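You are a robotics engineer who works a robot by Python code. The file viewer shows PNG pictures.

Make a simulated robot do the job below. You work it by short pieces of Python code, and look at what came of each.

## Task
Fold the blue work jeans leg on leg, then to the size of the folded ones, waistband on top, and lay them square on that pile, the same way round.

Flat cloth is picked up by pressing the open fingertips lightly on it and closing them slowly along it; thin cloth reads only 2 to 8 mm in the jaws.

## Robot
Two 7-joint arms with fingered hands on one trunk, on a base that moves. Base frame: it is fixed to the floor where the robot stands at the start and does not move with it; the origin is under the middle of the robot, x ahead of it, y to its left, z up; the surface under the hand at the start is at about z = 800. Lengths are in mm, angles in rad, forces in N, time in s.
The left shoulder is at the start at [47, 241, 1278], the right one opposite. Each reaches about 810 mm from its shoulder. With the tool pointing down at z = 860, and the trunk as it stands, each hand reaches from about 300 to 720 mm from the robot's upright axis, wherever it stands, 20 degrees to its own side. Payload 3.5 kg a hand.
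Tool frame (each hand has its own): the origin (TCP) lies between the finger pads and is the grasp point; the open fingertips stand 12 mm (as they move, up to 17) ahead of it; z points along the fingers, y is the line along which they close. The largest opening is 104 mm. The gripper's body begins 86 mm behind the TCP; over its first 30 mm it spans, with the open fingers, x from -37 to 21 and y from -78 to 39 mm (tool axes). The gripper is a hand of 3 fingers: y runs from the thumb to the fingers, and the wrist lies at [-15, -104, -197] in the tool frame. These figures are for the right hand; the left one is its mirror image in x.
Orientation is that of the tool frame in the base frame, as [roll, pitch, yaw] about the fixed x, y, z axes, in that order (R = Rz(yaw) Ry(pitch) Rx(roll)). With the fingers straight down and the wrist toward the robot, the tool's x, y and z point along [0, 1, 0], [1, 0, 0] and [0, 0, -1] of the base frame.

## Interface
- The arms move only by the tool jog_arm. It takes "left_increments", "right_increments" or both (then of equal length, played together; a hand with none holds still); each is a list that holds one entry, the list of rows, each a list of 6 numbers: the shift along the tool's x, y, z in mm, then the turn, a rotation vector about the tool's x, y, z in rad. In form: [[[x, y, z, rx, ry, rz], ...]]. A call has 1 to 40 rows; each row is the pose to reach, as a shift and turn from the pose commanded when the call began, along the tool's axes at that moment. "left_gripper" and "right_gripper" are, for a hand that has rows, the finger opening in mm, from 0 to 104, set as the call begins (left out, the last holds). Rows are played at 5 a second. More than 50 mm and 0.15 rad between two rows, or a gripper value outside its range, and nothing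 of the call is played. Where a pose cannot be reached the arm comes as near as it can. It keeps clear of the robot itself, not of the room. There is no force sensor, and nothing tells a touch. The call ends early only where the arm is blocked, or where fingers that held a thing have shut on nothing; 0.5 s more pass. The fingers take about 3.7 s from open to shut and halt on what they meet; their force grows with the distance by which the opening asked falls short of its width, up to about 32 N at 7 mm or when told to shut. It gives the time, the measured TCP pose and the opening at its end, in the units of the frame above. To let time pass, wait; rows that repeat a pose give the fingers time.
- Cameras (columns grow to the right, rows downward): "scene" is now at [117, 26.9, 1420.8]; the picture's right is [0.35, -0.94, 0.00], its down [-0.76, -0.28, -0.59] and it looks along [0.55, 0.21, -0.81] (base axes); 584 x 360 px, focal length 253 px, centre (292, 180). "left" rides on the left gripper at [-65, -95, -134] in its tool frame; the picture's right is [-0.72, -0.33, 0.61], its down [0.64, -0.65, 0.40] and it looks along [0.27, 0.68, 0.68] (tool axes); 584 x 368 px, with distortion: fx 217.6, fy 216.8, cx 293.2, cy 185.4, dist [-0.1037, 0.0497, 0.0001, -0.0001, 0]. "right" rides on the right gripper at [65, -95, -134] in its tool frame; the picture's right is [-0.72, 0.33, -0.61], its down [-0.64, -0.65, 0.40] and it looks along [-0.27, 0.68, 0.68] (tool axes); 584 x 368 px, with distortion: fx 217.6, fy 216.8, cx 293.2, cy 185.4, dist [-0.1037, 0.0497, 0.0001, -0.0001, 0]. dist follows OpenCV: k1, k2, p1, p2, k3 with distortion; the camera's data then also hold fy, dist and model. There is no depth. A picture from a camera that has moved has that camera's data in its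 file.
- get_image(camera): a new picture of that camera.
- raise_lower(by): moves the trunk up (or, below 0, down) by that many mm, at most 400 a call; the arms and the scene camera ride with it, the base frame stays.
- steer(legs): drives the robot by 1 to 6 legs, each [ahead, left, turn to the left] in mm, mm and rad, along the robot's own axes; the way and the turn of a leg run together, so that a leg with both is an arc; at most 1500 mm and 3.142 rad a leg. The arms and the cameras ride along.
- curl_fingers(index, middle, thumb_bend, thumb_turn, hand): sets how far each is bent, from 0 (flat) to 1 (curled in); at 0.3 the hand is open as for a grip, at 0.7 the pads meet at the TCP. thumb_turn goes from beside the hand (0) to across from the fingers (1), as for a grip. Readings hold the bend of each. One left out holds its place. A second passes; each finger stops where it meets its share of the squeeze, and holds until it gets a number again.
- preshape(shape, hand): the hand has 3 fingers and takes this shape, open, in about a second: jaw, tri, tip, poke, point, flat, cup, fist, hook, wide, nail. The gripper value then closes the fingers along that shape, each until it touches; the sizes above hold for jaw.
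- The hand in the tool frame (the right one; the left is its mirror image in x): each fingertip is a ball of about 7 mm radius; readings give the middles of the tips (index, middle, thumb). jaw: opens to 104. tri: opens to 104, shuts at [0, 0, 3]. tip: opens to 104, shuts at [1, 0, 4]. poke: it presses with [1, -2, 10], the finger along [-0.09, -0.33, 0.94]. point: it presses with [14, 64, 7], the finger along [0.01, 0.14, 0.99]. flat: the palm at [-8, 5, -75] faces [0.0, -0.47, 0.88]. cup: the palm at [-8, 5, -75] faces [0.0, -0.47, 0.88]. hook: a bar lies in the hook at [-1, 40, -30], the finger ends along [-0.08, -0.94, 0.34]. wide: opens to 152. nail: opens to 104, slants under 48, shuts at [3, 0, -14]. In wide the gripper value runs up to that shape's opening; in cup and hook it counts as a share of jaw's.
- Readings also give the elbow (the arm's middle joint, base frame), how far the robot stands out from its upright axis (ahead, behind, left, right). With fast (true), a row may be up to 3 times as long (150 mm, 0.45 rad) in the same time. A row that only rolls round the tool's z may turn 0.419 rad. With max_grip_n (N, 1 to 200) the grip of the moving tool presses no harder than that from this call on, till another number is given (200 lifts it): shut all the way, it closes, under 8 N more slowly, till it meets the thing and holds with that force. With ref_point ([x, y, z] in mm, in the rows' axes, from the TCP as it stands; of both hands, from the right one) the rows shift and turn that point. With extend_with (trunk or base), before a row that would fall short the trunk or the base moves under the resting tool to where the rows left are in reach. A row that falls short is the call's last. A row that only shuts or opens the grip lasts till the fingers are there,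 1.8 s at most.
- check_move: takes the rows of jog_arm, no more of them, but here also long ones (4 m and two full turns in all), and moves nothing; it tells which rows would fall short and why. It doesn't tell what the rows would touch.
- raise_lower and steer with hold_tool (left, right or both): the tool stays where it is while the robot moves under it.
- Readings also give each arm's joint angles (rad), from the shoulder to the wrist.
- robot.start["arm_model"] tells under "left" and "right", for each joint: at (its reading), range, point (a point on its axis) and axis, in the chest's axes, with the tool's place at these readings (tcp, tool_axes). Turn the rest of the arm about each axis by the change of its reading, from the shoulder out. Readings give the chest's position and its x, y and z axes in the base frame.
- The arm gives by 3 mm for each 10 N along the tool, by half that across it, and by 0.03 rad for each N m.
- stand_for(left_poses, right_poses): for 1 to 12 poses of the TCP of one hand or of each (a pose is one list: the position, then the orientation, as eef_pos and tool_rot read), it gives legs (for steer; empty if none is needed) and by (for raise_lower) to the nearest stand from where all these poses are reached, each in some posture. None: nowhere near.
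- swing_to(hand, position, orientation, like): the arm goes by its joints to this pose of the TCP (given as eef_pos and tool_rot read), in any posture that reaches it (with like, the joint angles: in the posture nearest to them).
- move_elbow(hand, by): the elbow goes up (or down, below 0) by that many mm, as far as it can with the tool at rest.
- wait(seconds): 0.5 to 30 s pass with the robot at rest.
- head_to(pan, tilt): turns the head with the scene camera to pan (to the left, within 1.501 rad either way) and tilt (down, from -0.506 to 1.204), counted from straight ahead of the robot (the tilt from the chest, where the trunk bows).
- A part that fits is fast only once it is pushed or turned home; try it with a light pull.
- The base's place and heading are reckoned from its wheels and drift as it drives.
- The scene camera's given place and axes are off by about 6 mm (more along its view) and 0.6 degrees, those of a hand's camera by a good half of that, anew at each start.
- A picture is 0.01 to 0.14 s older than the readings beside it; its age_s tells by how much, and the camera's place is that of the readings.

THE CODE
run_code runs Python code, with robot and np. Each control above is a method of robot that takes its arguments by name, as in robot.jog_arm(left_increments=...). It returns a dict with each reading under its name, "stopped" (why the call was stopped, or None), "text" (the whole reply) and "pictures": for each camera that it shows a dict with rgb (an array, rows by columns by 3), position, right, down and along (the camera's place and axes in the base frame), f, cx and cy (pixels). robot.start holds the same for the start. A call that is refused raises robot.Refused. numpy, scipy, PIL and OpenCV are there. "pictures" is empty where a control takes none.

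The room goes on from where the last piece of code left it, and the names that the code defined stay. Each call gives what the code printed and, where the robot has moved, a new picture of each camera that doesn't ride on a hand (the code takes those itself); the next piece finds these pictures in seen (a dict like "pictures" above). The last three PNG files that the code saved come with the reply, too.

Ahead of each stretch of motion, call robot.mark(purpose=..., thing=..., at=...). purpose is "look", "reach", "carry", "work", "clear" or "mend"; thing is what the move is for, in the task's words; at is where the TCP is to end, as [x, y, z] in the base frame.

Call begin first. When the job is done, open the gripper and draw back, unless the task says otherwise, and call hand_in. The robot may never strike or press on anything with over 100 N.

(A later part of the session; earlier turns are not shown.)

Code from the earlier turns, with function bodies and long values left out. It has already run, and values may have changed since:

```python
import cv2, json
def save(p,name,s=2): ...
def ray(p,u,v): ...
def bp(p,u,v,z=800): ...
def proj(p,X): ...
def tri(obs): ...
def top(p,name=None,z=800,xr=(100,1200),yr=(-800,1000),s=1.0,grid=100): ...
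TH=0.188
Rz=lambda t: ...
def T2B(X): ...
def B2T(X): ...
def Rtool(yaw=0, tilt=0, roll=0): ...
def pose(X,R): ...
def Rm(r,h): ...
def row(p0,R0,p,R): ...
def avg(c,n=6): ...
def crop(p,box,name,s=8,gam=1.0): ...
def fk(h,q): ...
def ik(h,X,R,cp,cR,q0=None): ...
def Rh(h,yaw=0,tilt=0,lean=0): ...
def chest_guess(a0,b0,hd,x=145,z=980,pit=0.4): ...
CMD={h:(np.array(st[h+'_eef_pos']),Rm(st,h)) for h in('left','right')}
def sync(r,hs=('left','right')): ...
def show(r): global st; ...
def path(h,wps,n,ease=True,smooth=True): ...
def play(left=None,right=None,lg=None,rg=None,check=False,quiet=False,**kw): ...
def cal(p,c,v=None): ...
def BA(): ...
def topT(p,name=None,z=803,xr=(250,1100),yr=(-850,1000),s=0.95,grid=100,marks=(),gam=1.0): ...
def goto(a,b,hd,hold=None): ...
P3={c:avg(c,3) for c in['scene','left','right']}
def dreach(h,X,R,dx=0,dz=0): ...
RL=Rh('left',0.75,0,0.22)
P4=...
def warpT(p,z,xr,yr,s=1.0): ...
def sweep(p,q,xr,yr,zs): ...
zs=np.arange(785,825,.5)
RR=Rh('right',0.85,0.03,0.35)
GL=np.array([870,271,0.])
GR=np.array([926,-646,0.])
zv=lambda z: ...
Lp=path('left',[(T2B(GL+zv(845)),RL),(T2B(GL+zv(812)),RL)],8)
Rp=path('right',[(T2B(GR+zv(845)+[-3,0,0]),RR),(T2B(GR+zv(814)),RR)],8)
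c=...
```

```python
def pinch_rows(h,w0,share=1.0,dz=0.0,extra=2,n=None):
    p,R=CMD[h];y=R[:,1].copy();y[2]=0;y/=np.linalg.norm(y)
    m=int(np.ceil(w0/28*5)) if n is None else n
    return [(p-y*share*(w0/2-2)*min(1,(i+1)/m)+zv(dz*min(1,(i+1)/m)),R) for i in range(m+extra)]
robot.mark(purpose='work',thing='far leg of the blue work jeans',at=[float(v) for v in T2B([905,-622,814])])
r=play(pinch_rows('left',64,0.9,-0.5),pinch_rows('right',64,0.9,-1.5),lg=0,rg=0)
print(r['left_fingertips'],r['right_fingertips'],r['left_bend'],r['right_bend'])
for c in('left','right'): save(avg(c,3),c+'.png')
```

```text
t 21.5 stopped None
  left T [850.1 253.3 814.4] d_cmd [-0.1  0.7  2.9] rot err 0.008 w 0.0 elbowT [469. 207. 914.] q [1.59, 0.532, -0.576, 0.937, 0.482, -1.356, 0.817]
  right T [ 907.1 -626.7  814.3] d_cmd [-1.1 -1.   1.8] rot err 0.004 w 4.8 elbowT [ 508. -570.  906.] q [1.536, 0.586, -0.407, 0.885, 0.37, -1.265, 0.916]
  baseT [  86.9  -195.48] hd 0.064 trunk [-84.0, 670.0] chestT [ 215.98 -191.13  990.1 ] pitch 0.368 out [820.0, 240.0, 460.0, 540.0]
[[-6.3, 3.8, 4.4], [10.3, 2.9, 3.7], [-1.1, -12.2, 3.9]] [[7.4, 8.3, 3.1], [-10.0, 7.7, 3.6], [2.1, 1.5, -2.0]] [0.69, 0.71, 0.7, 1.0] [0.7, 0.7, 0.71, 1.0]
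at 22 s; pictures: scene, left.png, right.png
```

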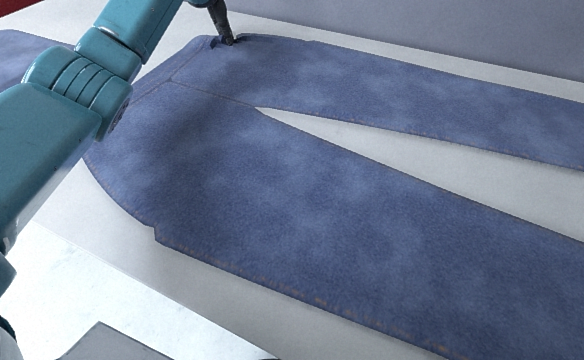

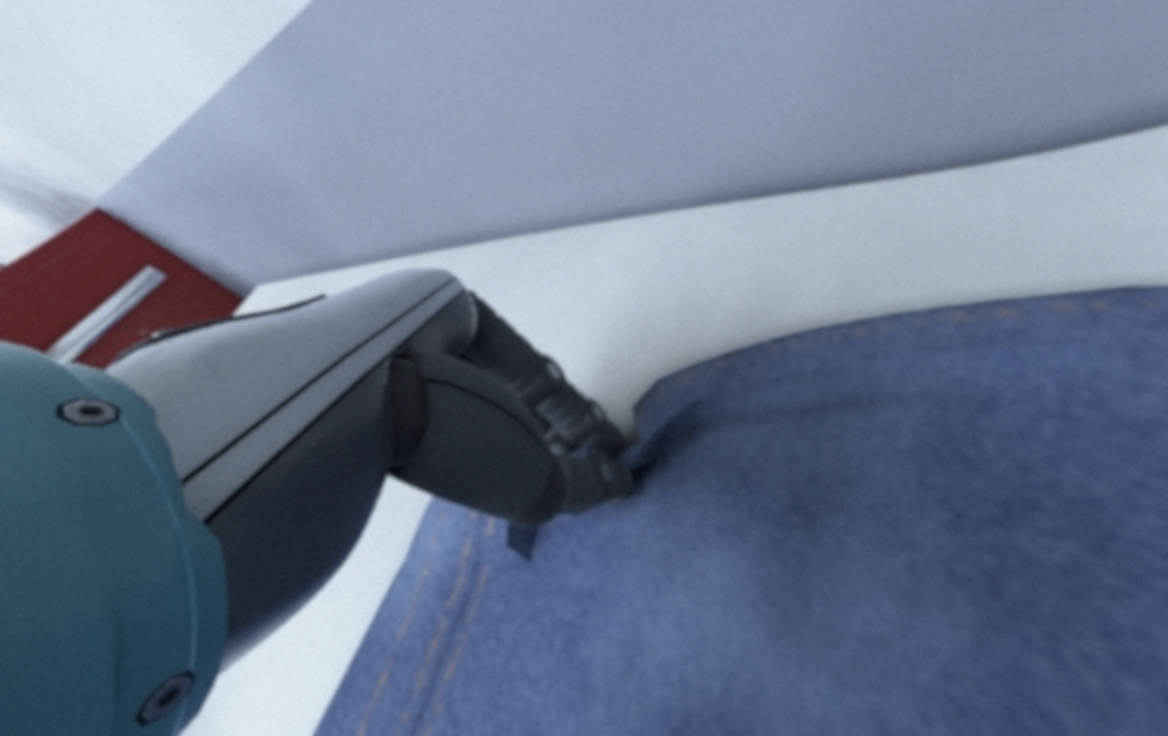

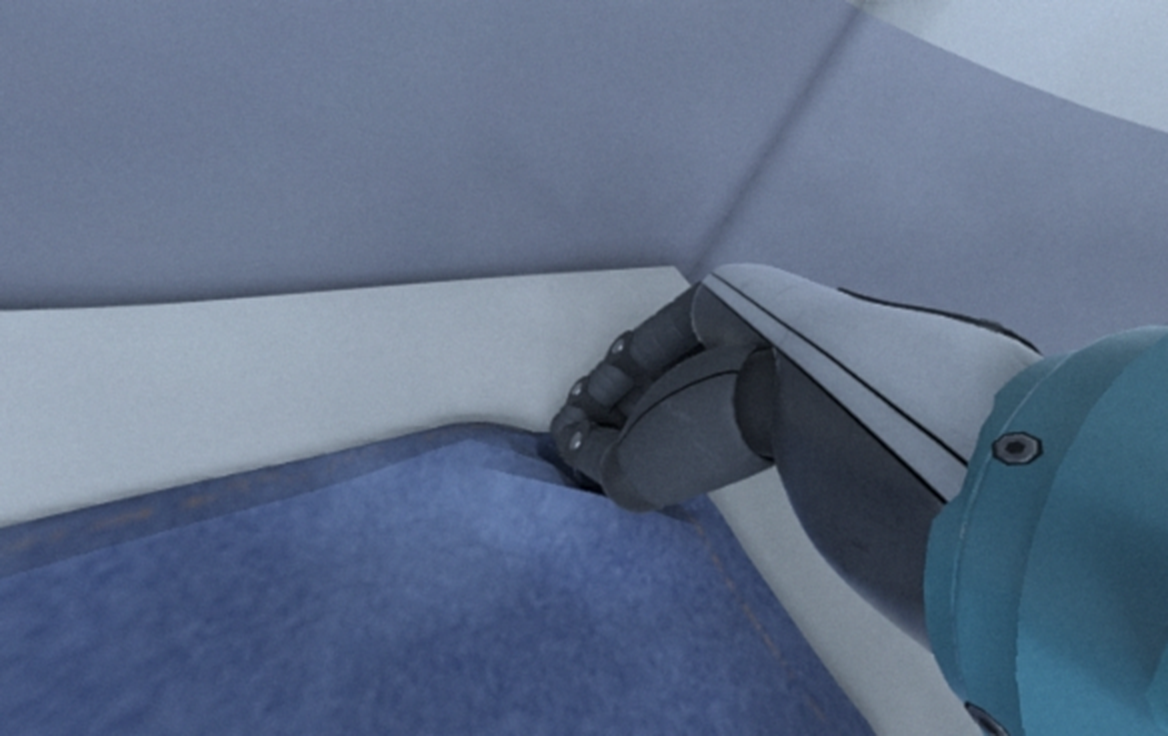

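```python
def cur(h): return B2T(CMD[h][0])
robot.mark(purpose='work',thing='far leg of the blue work jeans',at=[float(v) for v in T2B([430,-640,830])])
Lp=path('left',[(T2B(cur('left')+[-25,0,50]),RL)],5);Rp=path('right',[(T2B(cur('right')+[-25,-5,50]),RR)],5)
r=play(Lp,Rp)
print(r['left_fingertips'],r['right_fingertips'],r['left_bend'],r['right_bend'])
for c in('left','right'): save(avg(c,3),c+'.png')
```

```text
t 23.3 stopped None
  left T [825.1 252.9 861. ] d_cmd [-0.1  0.4 -0.5] rot err 0.007 w 0.0 elbowT [459. 226. 925.] q [1.62, 0.609, -0.581, 1.105, 0.543, -1.51, 0.845]
  right T [ 882.8 -630.5  862.8] d_cmd [-0.4  0.2  0.3] rot err 0.002 w 3.3 elbowT [ 500. -588.  912.] q [1.541, 0.649, -0.372, 1.061, 0.4, -1.435, 0.915]
  baseT [  86.9  -195.48] hd 0.064 trunk [-84.0, 670.0] chestT [ 216.81 -191.09  990.1 ] pitch 0.368 out [800.0, 240.0, 470.0, 540.0]
[[-5.7, 3.4, 3.7], [9.8, 2.4, 4.1], [0.8, -9.8, 5.1]] [[6.1, 7.3, 4.2], [-11.7, 6.5, 3.7], [1.8, 1.0, -0.6]] [0.69, 0.71, 0.7, 1.0] [0.69, 0.7, 0.73, 1.0]
at 23 s; pictures: scene, left.png, right.png
```

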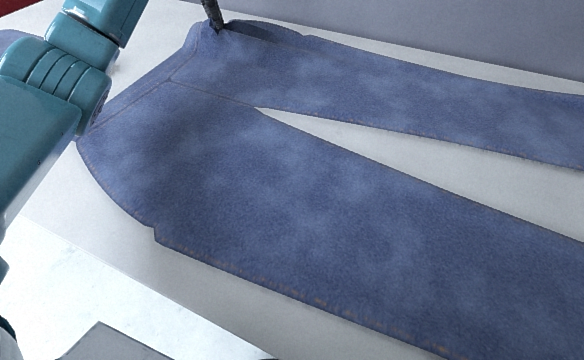

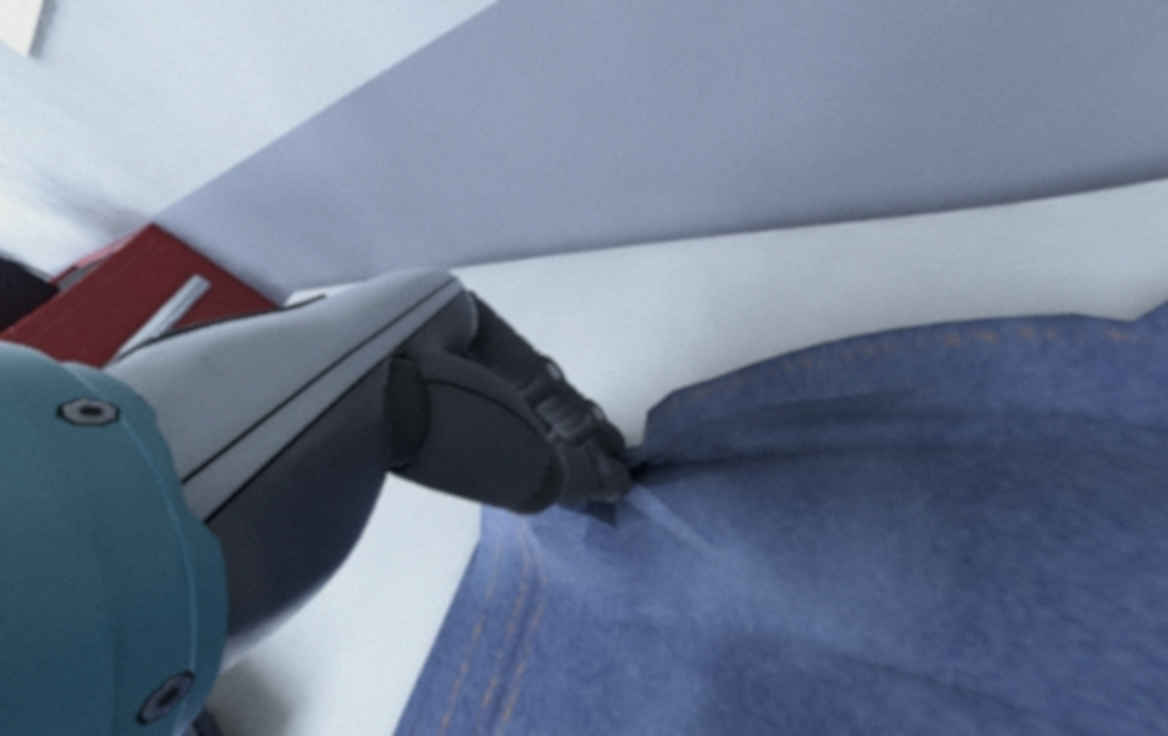

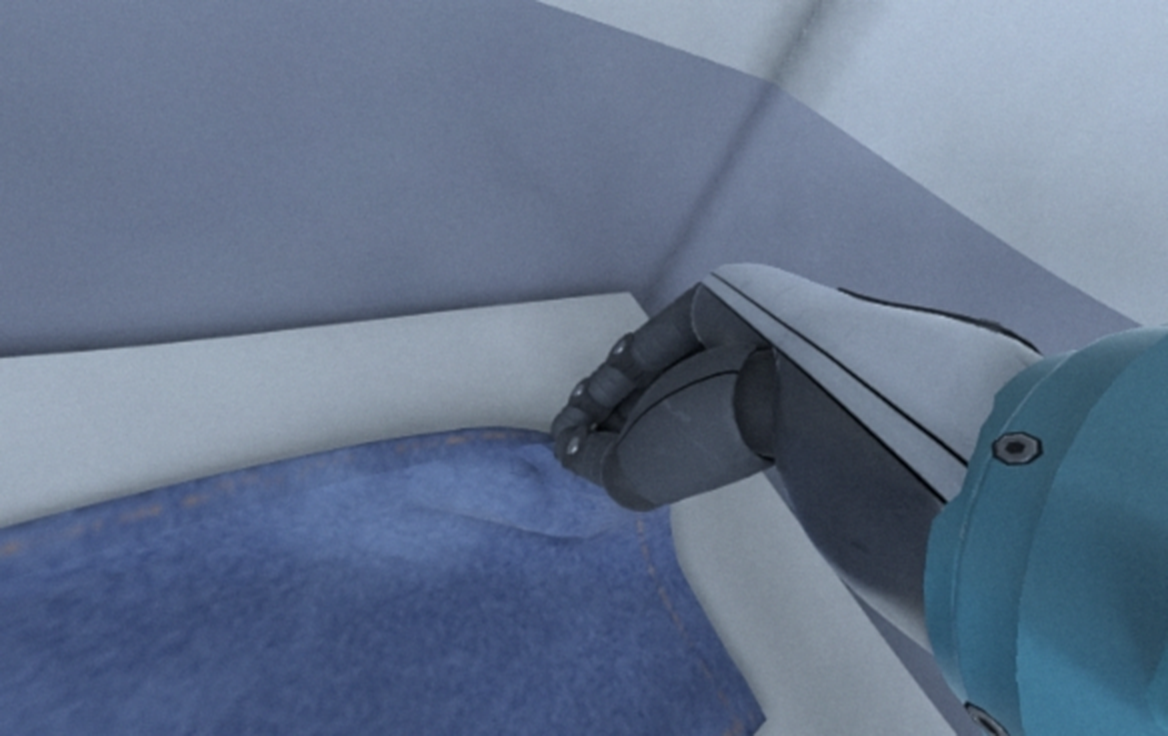

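```python
RL2=Rh('left',0.7,0.1,0.12);RR2=Rh('right',0.7,0.1,0.15)
Lp=path('left',[(T2B([785,256,915]),RL),(T2B([725,258,965]),RL2)],11);Rp=path('right',[(T2B([830,-636,920]),RR),(T2B([750,-641,975]),RR2)],11)
c=play(Lp,Rp,check=True)
if 'every row' in c['text']:
    r=play(Lp,Rp)
    print(r['left_fingertips'],r['right_fingertips'])
    for c in('left','right'): save(avg(c,3),c+'.png')
    save(avg('scene',3),'a.png',3)
```

```text
every row is in reach
left fingertips at the last pose, as now bent (base frame): [[671.0, 387.0, 962.0], [658.0, 397.0, 960.0], [658.0, 381.0, 959.0]]
right fingertips at the last pose, as now bent (base frame): [[867.0, -488.0, 973.0], [858.0, -502.0, 970.0], [858.0, -489.0, 976.0]]
t 26.1 stopped None
  left T [725.1 257.3 964.4] d_cmd [ 0.1 -0.7 -0.6] rot err 0.003 w 0.0 elbowT [423. 272. 946.] q [1.656, 0.801, -0.508, 1.583, 0.621, -1.888, 0.827]
  right T [ 750.1 -640.9  974.4] d_cmd [ 0.1  0.1 -0.6] rot err 0.007 w 0.2 elbowT [ 461. -643.  937.] q [1.569, 0.88, -0.304, 1.593, 0.557, -1.941, 0.759]
  baseT [  86.9  -195.48] hd 0.064 trunk [-84.0, 670.0] chestT [ 217.   -191.12  990.1 ] pitch 0.369 out [700.0, 240.0, 520.0, 540.0]
[[-5.7, 0.2, 2.8], [10.8, 0.6, 4.1], [1.1, -9.4, 4.6]] [[7.9, 7.9, 3.9], [-5.0, 6.9, 5.4], [3.5, 2.1, -1.6]]
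at 28 s; pictures: scene, left.png, right.png, a.png
```

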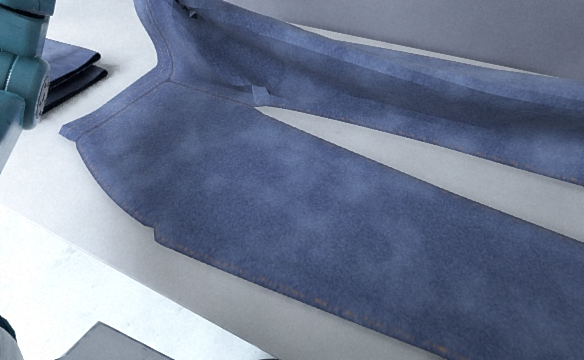

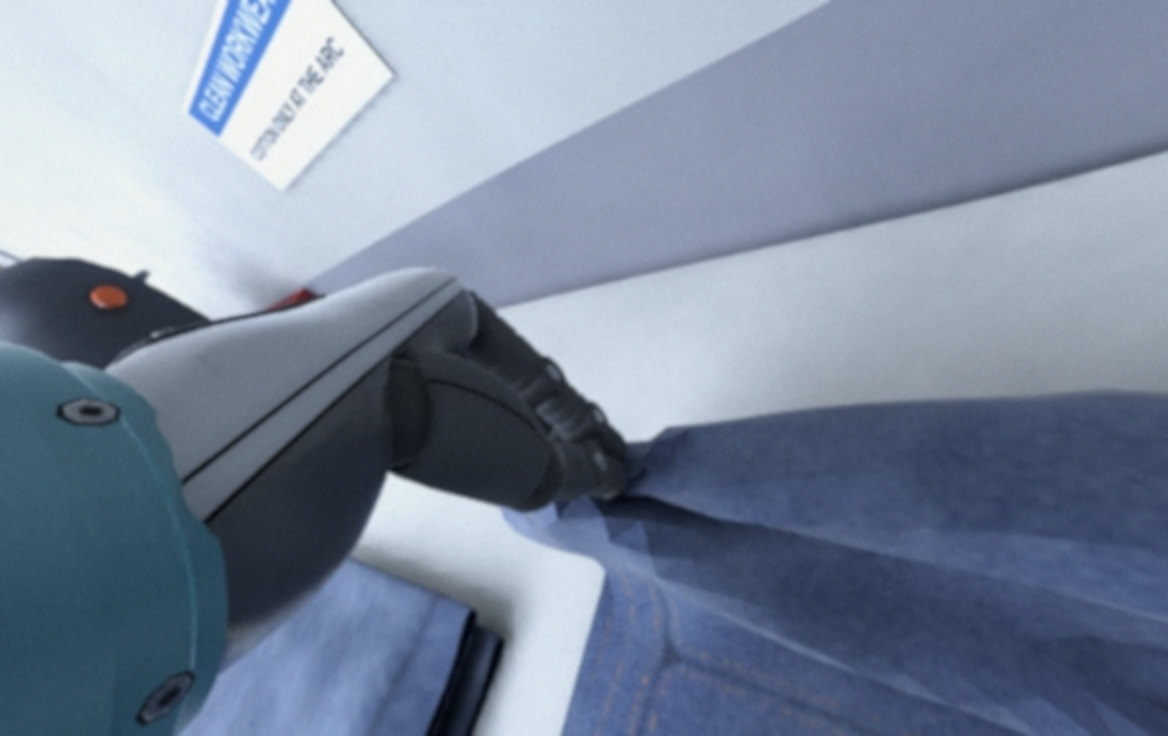

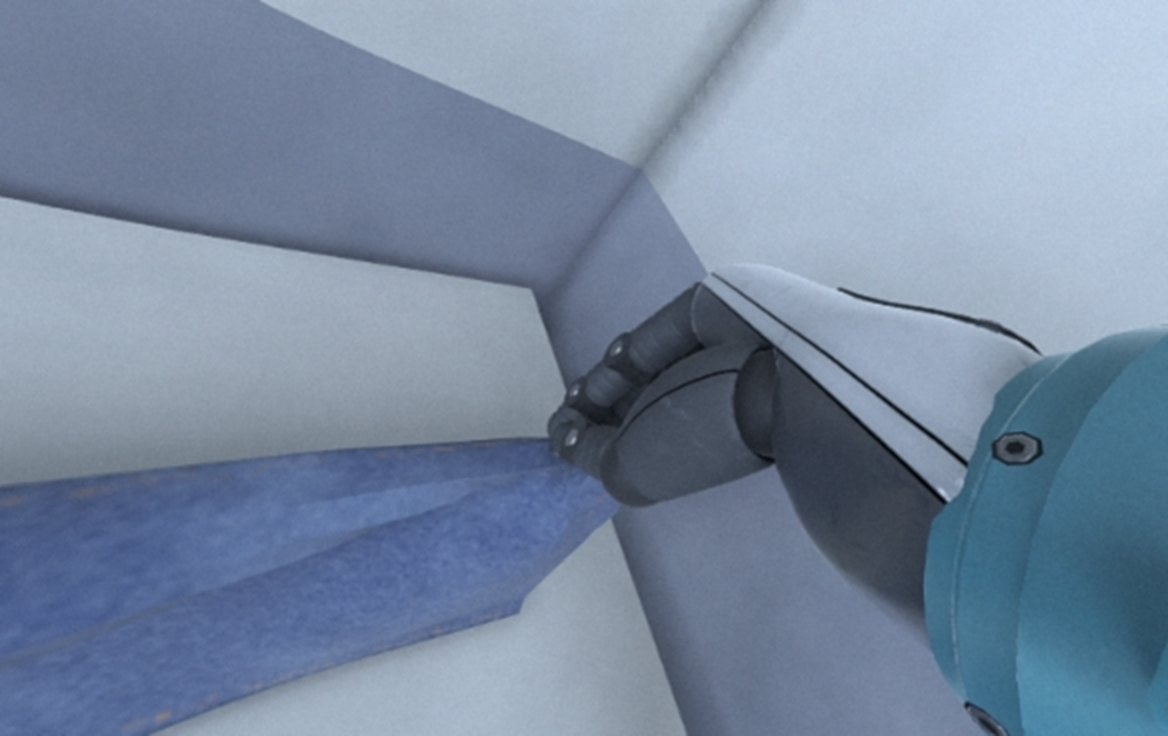

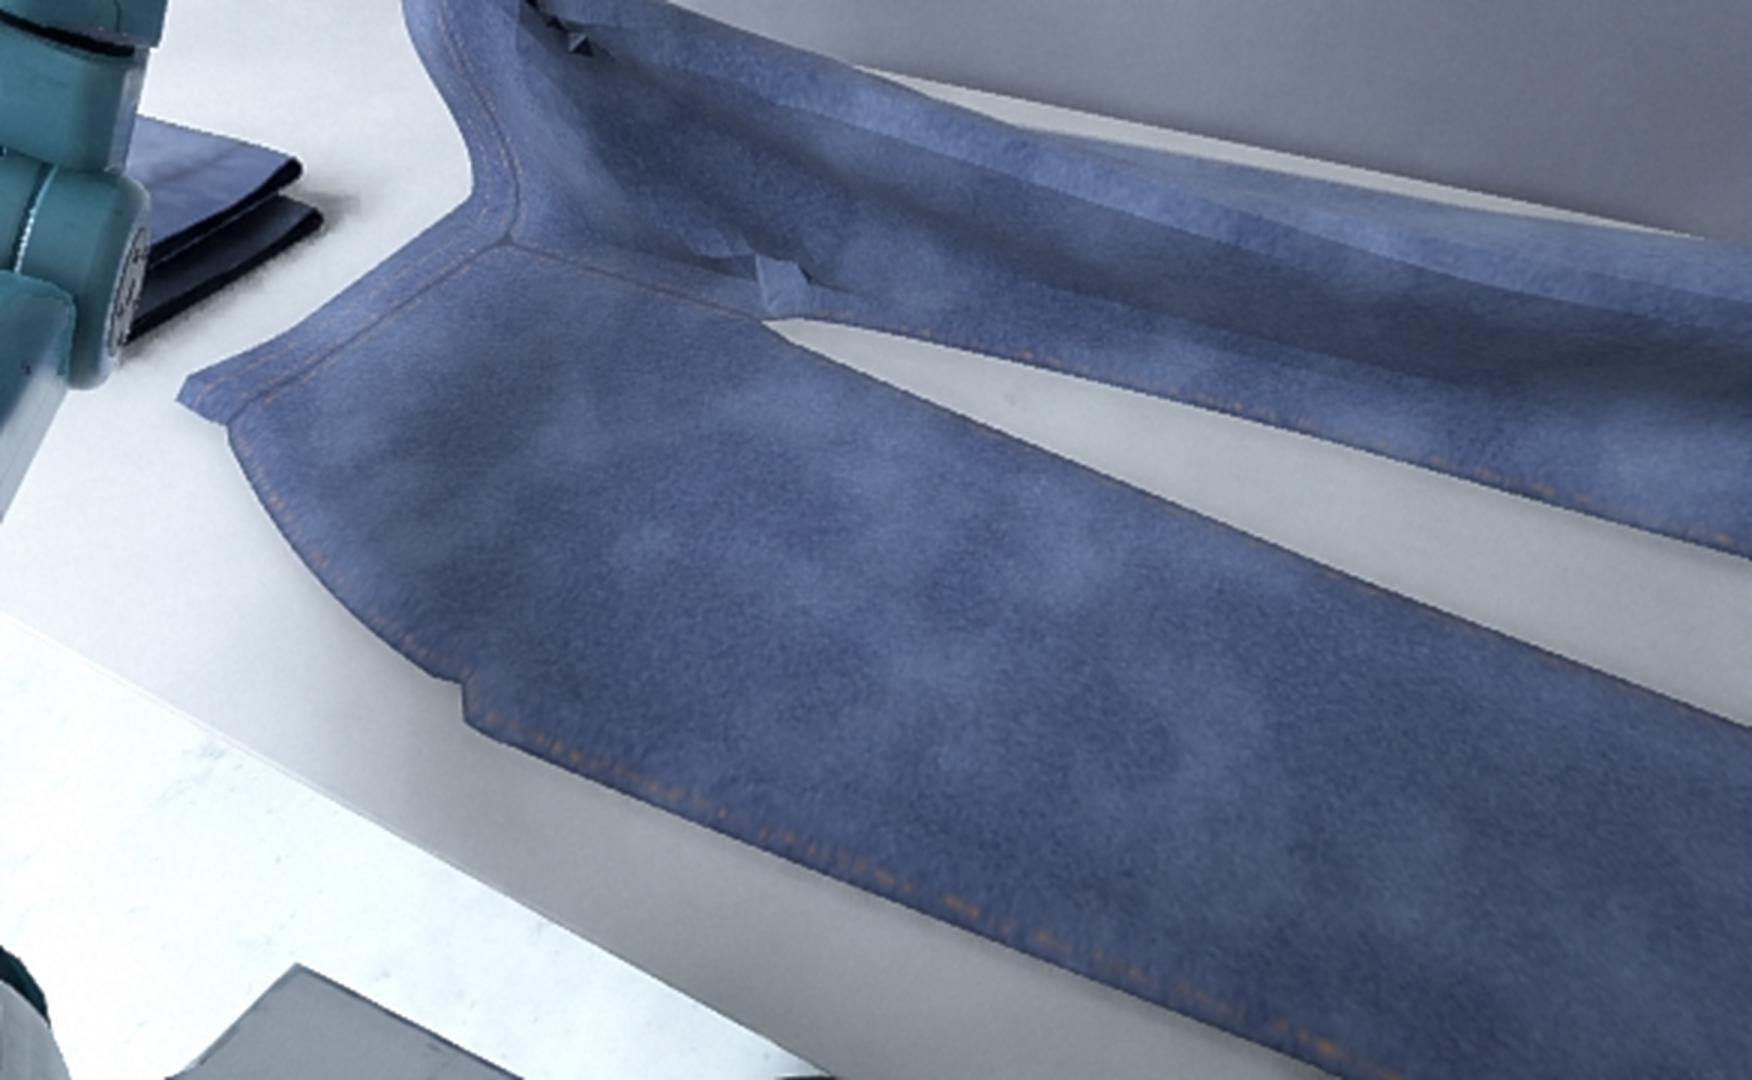

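```python
r=robot.raise_lower(by=240,hold_tool='both');show(r)
r=robot.head_to(pan=-0.05,tilt=0.95);show(r)
def look(name='a.png',top='b.png',z=803,**k):
    p=cal(avg('scene',3),'scene');save(p,name,3)
    if top: topT(p,top,z=z,**k)
    return p
p=look()
RL3=Rh('left',0.6,0.15,0.0);RR3=Rh('right',0.6,0.15,0.0)
Lp=path('left',[(T2B([655,258,975]),RL2),(T2B([575,258,925]),RL3),(T2B([500,258,840]),RL3)],18);Rp=path('right',[(T2B([640,-639,985]),RR2),(T2B([530,-639,930]),RR3),(T2B([445,-639,840]),RR3)],18)
c=play(Lp,Rp,check=True)
```

```text
t 32.9 stopped None
  left T [725.4 257.3 963.9] d_cmd [ 0.4 -0.7 -1.1] rot err 0.006 w 0.0 elbowT [ 331.  235. 1105.] q [1.07, 0.689, -0.705, 1.213, 0.456, -1.229, 0.963]
  right T [ 749.7 -640.6  973.5] d_cmd [-0.3  0.4 -1.5] rot err 0.009 w 0.2 elbowT [ 357. -623. 1089.] q [0.918, 0.764, -0.44, 1.299, 0.407, -1.293, 0.923]
  baseT [  86.9  -195.48] hd 0.064 trunk [-324.0, 430.0] chestT [ 127.   -197.11 1228.9 ] pitch 0.110 out [700.0, 240.0, 490.0, 530.0]
t 34.2 stopped None
  left T [725.2 257.6 963.7] d_cmd [ 0.2 -0.4 -1.3] rot err 0.006 w 0.0 elbowT [ 331.  235. 1105.] q [1.07, 0.689, -0.705, 1.215, 0.456, -1.229, 0.963]
  right T [ 749.8 -640.7  974. ] d_cmd [-0.2  0.3 -1. ] rot err 0.009 w 0.2 elbowT [ 357. -623. 1090.] q [0.92, 0.764, -0.438, 1.299, 0.408, -1.293, 0.923]
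  baseT [  86.9  -195.48] hd 0.064 trunk [-324.0, 430.0] chestT [ 127.   -197.11 1229.  ] pitch 0.110 out [700.0, 240.0, 490.0, 530.0]
every row is in reach
left fingertips at the last pose, as now bent (base frame): [[448.0, 342.0, 837.0], [436.0, 354.0, 836.0], [437.0, 341.0, 835.0]]
right fingertips at the last pose, as now bent (base frame): [[567.0, -541.0, 837.0], [561.0, -553.0, 836.0], [560.0, -542.0, 841.0]]
at 34 s; pictures: scene, a.png, b.png
```

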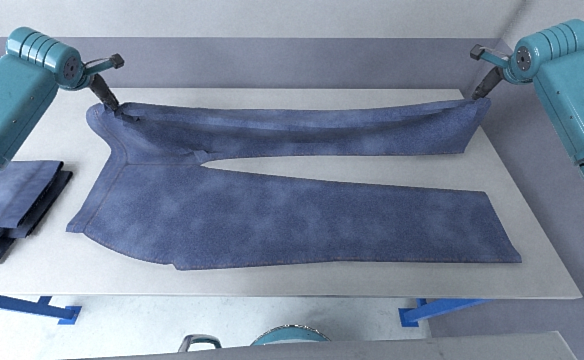

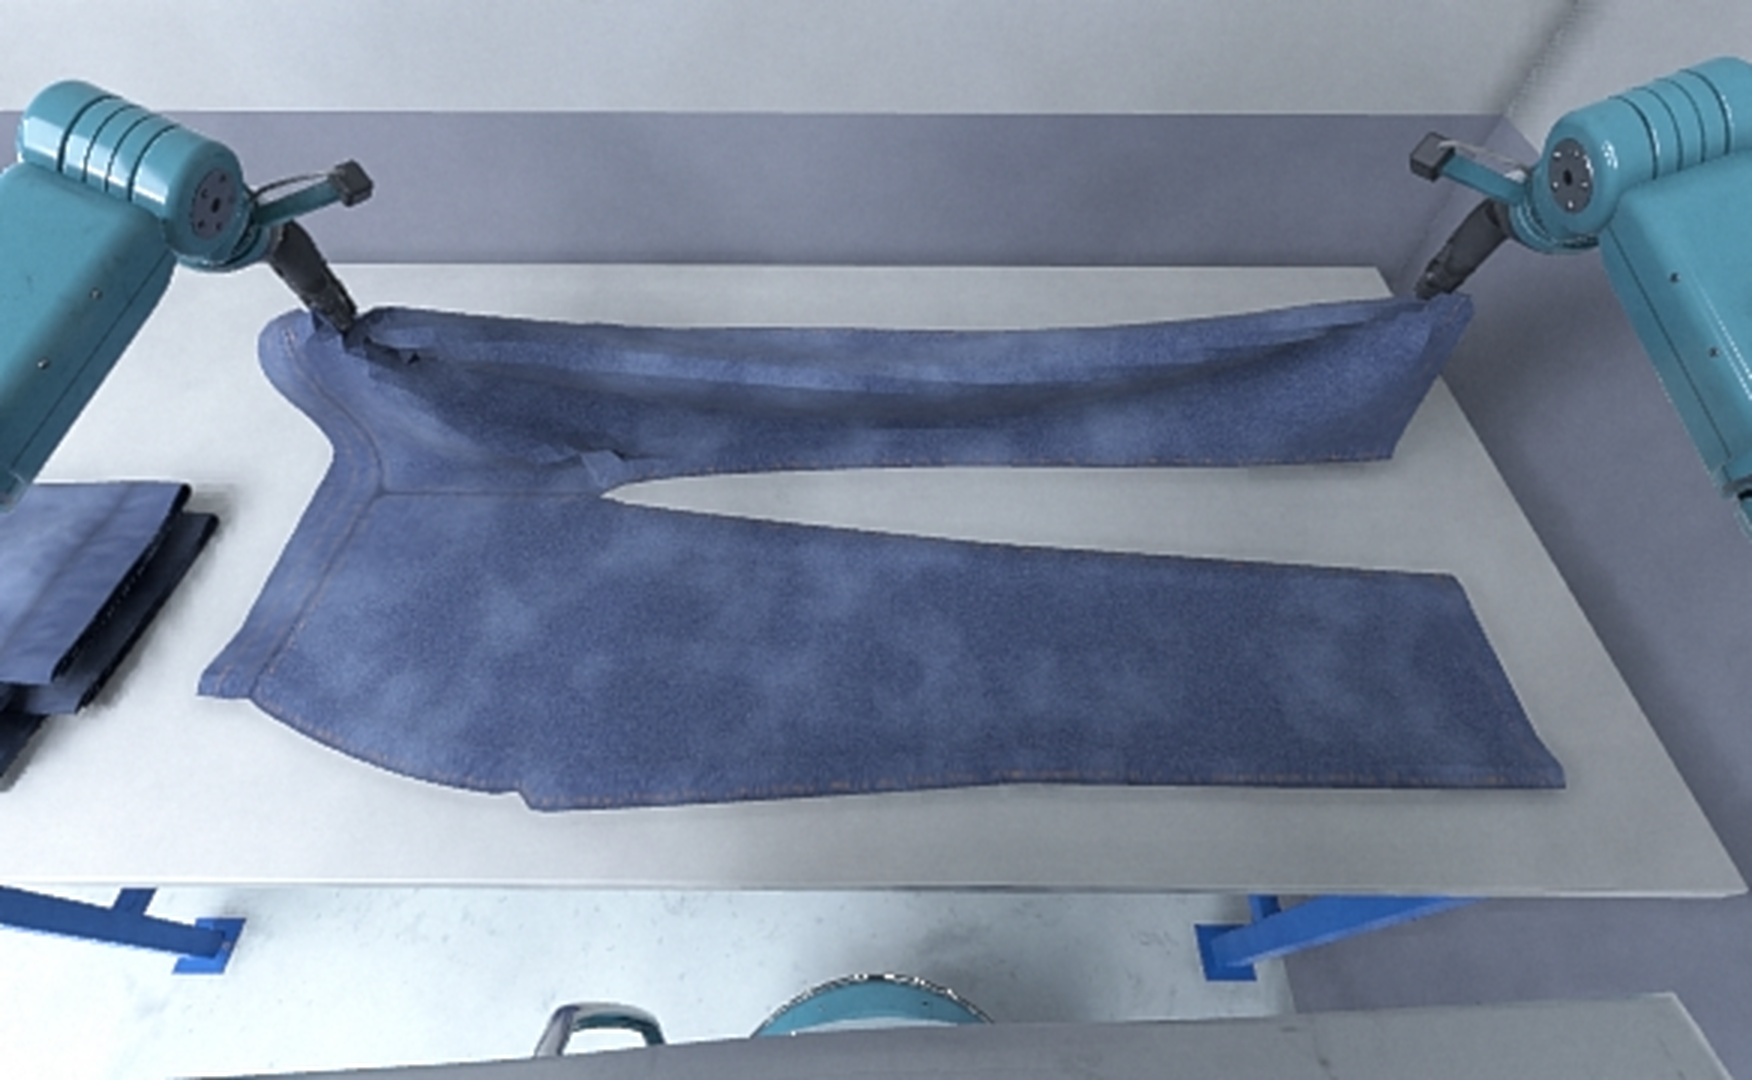

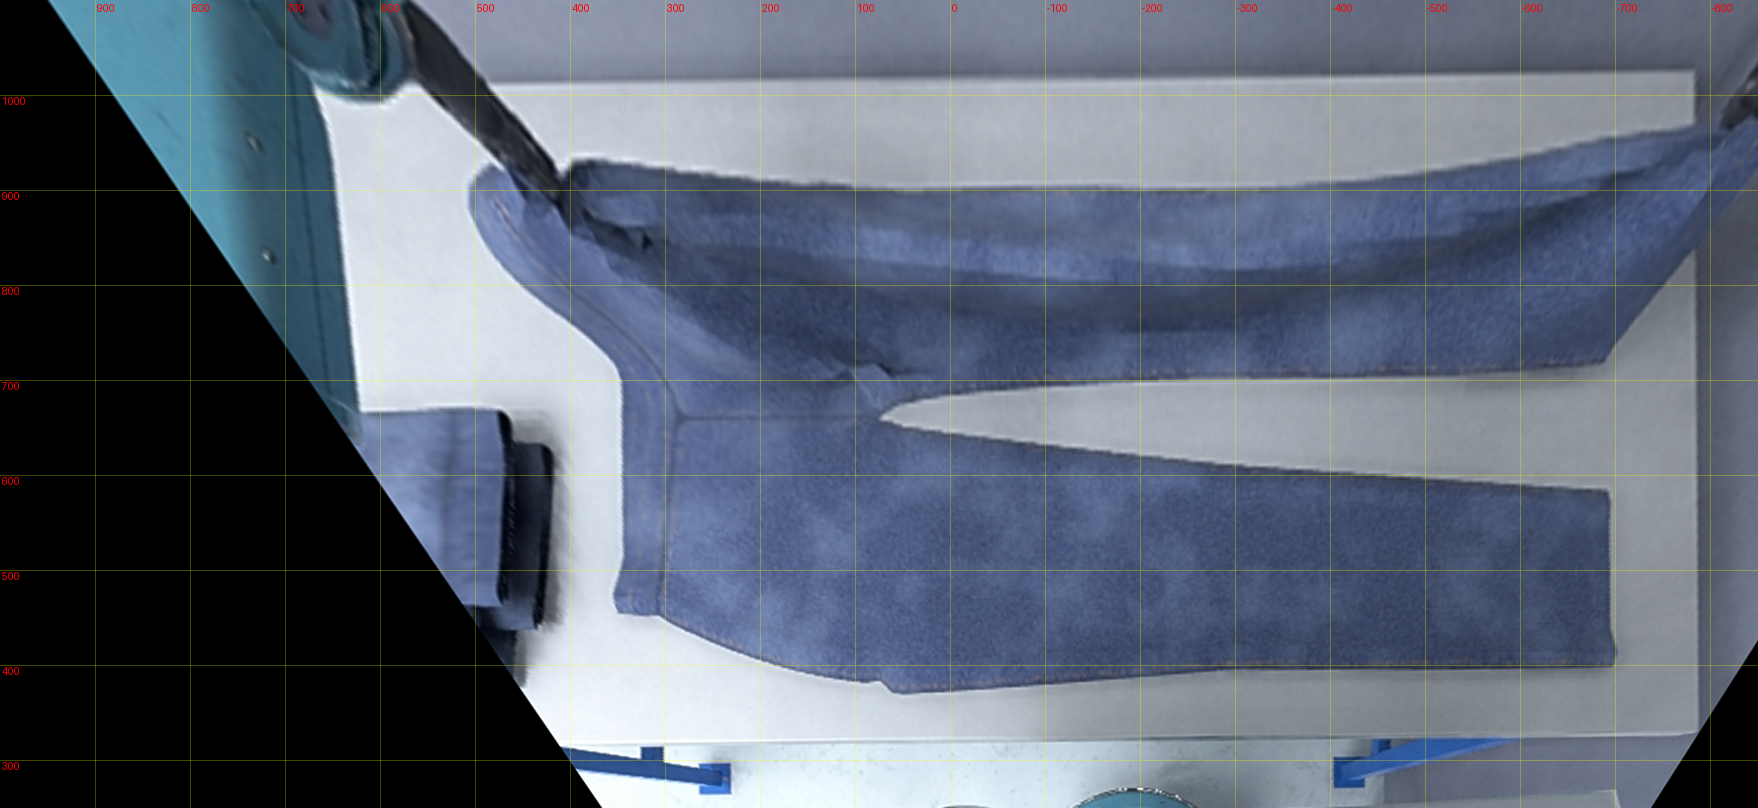

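```python
RL3=Rh('left',0.6,0.25,0.1);RR3=Rh('right',0.6,0.25,0.1)
Lp=path('left',[(T2B([665,258,982]),RL2),(T2B([590,258,952]),RL3),(T2B([525,258,885]),RL3)],15);Rp=path('right',[(T2B([675,-638,1025]),RR2),(T2B([560,-638,990]),RR3),(T2B([475,-640,900]),RR3)],15)
c=play(Lp,Rp,check=True)
if 'every row' in c['text']:
    r=play(Lp,Rp)
    print(r['left_fingertips'],r['right_fingertips'])
    p=look()
```

```text
every row is in reach
left fingertips at the last pose, as now bent (base frame): [[472.0, 346.0, 883.0], [462.0, 359.0, 880.0], [462.0, 346.0, 879.0]]
right fingertips at the last pose, as now bent (base frame): [[597.0, -536.0, 899.0], [591.0, -548.0, 896.0], [589.0, -537.0, 902.0]]
t 37.7 stopped None
  left T [524.9 256.8 884.7] d_cmd [-0.1 -1.2 -0.3] rot err 0.006 w 0.0 elbowT [ 148.  330. 1131.] q [0.248, 1.281, -0.614, 2.063, 0.152, -1.049, 1.6]
  right T [ 474.7 -639.7  899.3] d_cmd [-0.3  0.3 -0.7] rot err 0.004 w 0.0 elbowT [  69. -678. 1072.] q [-0.642, 0.855, 0.394, 2.339, 0.113, -1.096, 1.222]
  baseT [  86.9  -195.48] hd 0.064 trunk [-324.0, 430.0] chestT [ 126.47 -197.21 1230.8 ] pitch 0.109 out [500.0, 240.0, 600.0, 550.0]
[[-6.0, -1.0, 2.5], [10.8, 0.6, 4.1], [1.0, -8.8, 4.3]] [[9.7, 7.5, 4.7], [-9.1, 7.1, 5.8], [2.9, 3.3, -0.5]]
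at 38 s; pictures: scene, a.png, b.png
```

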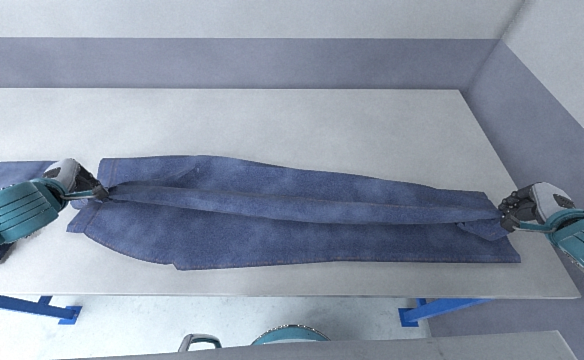

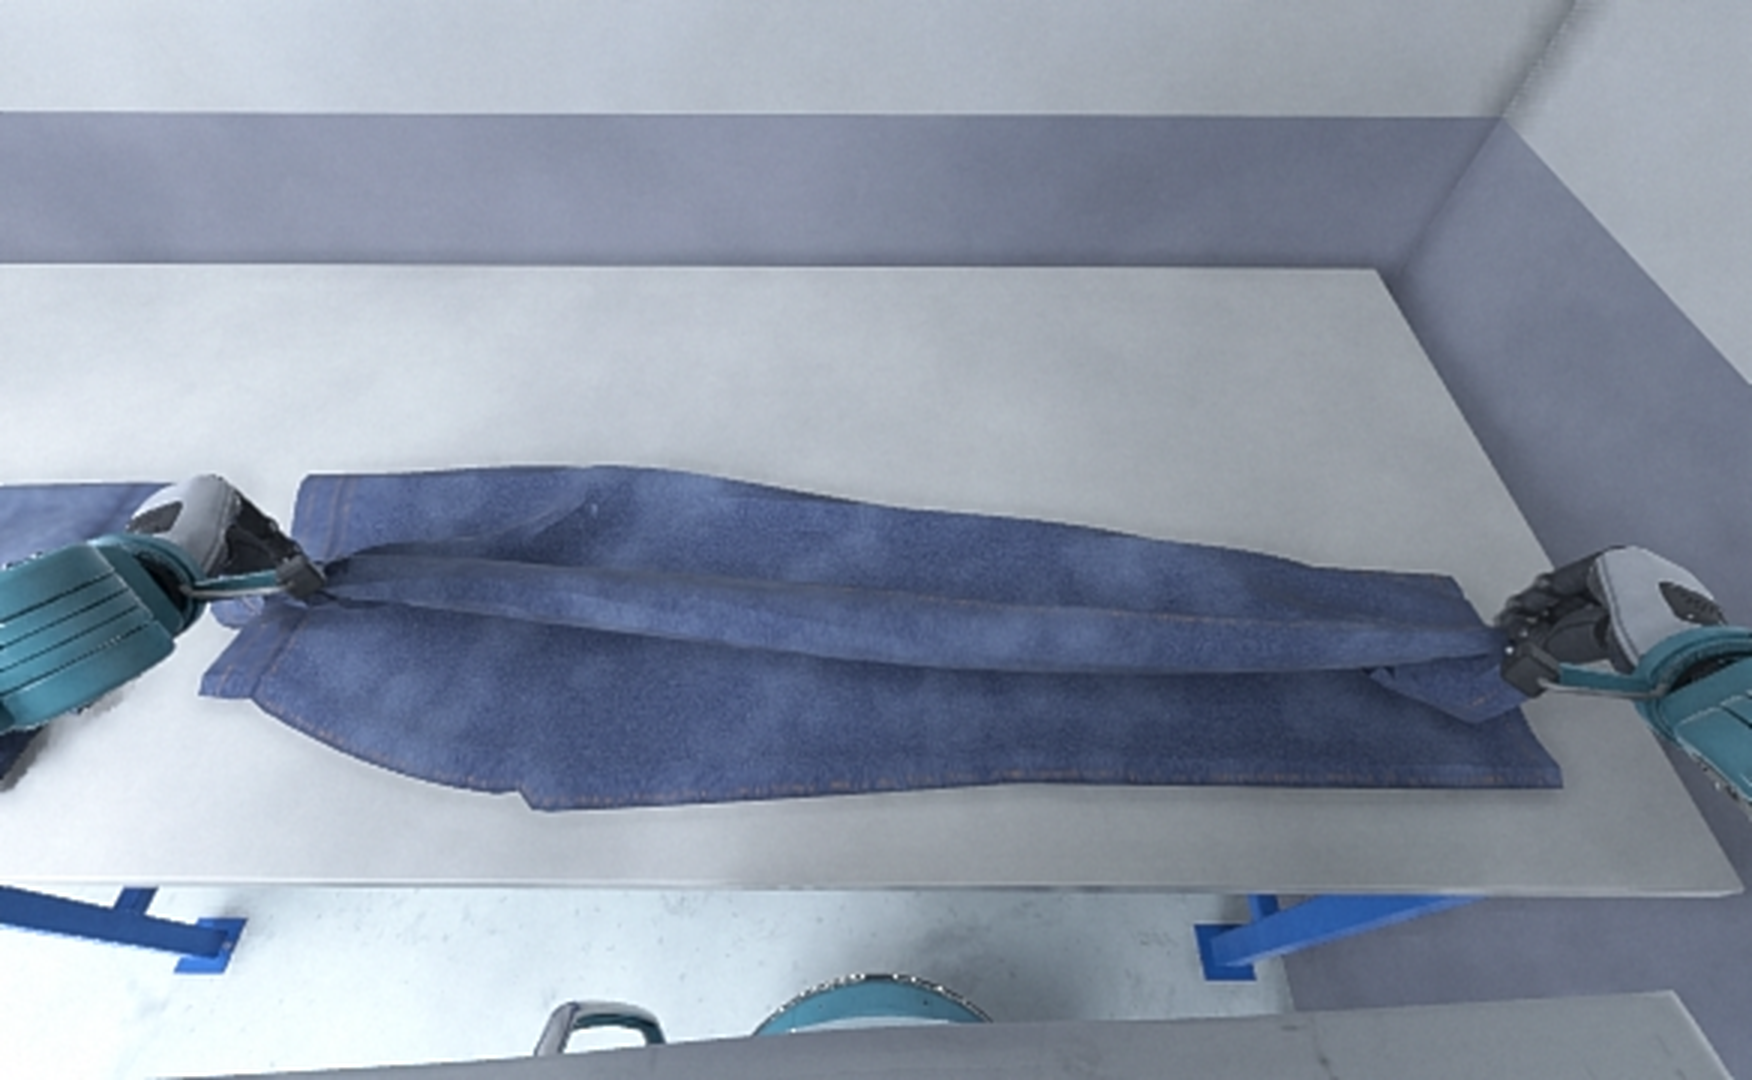

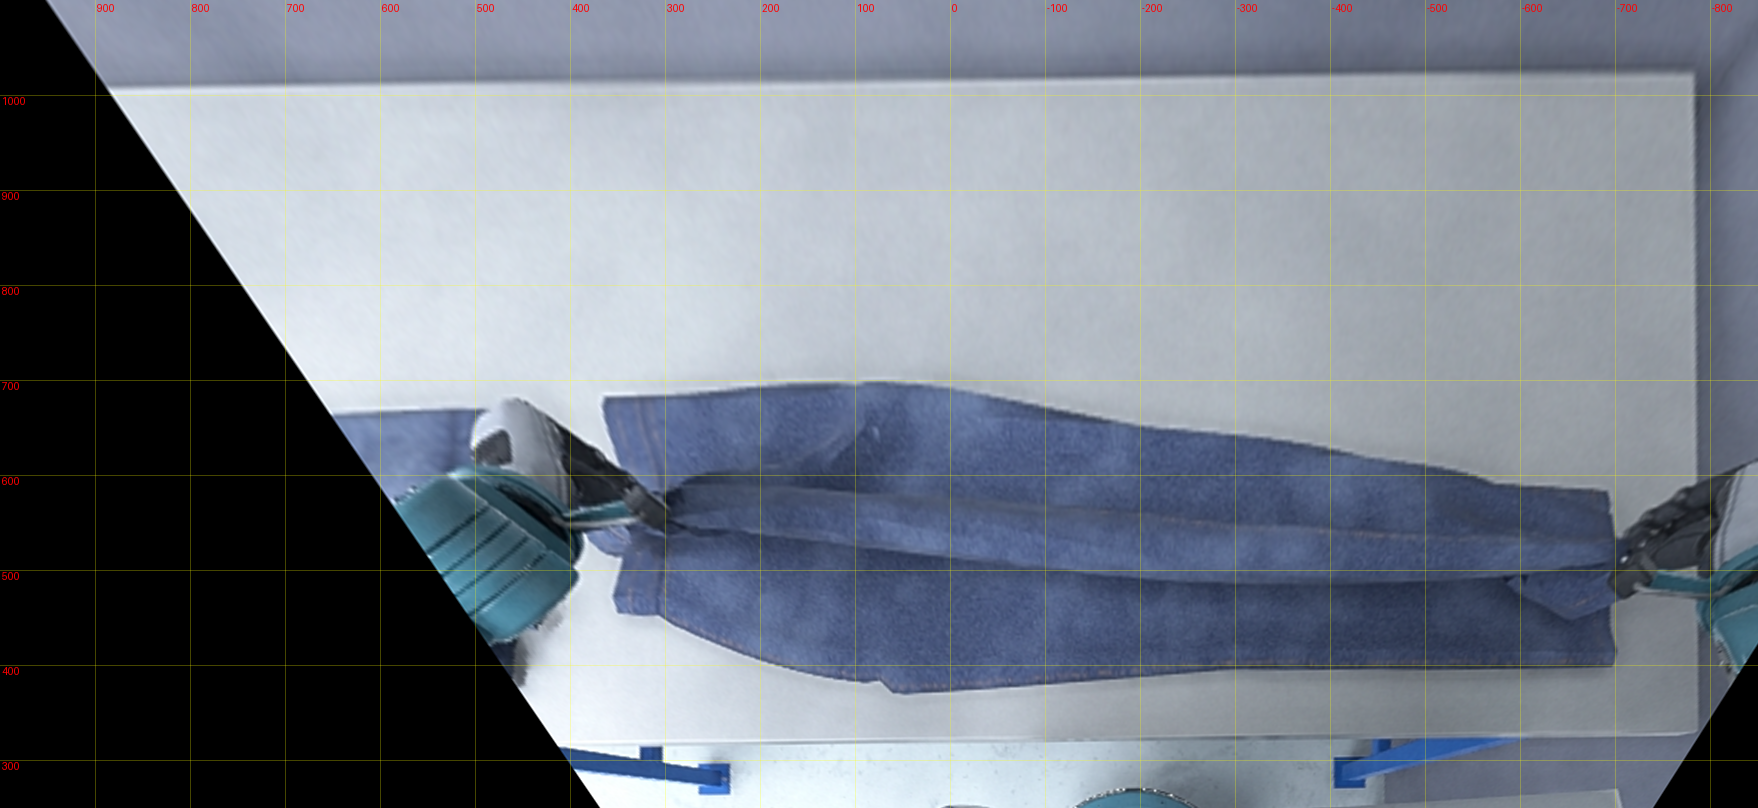

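```python
p=avg('scene',8)
crop(p,(400,165,560,275),'a.png',10,0.7)
save(avg('right',3),'b.png');save(avg('left',3),'c.png')
```

```text
at 41 s; pictures: a.png, b.png, c.png
```

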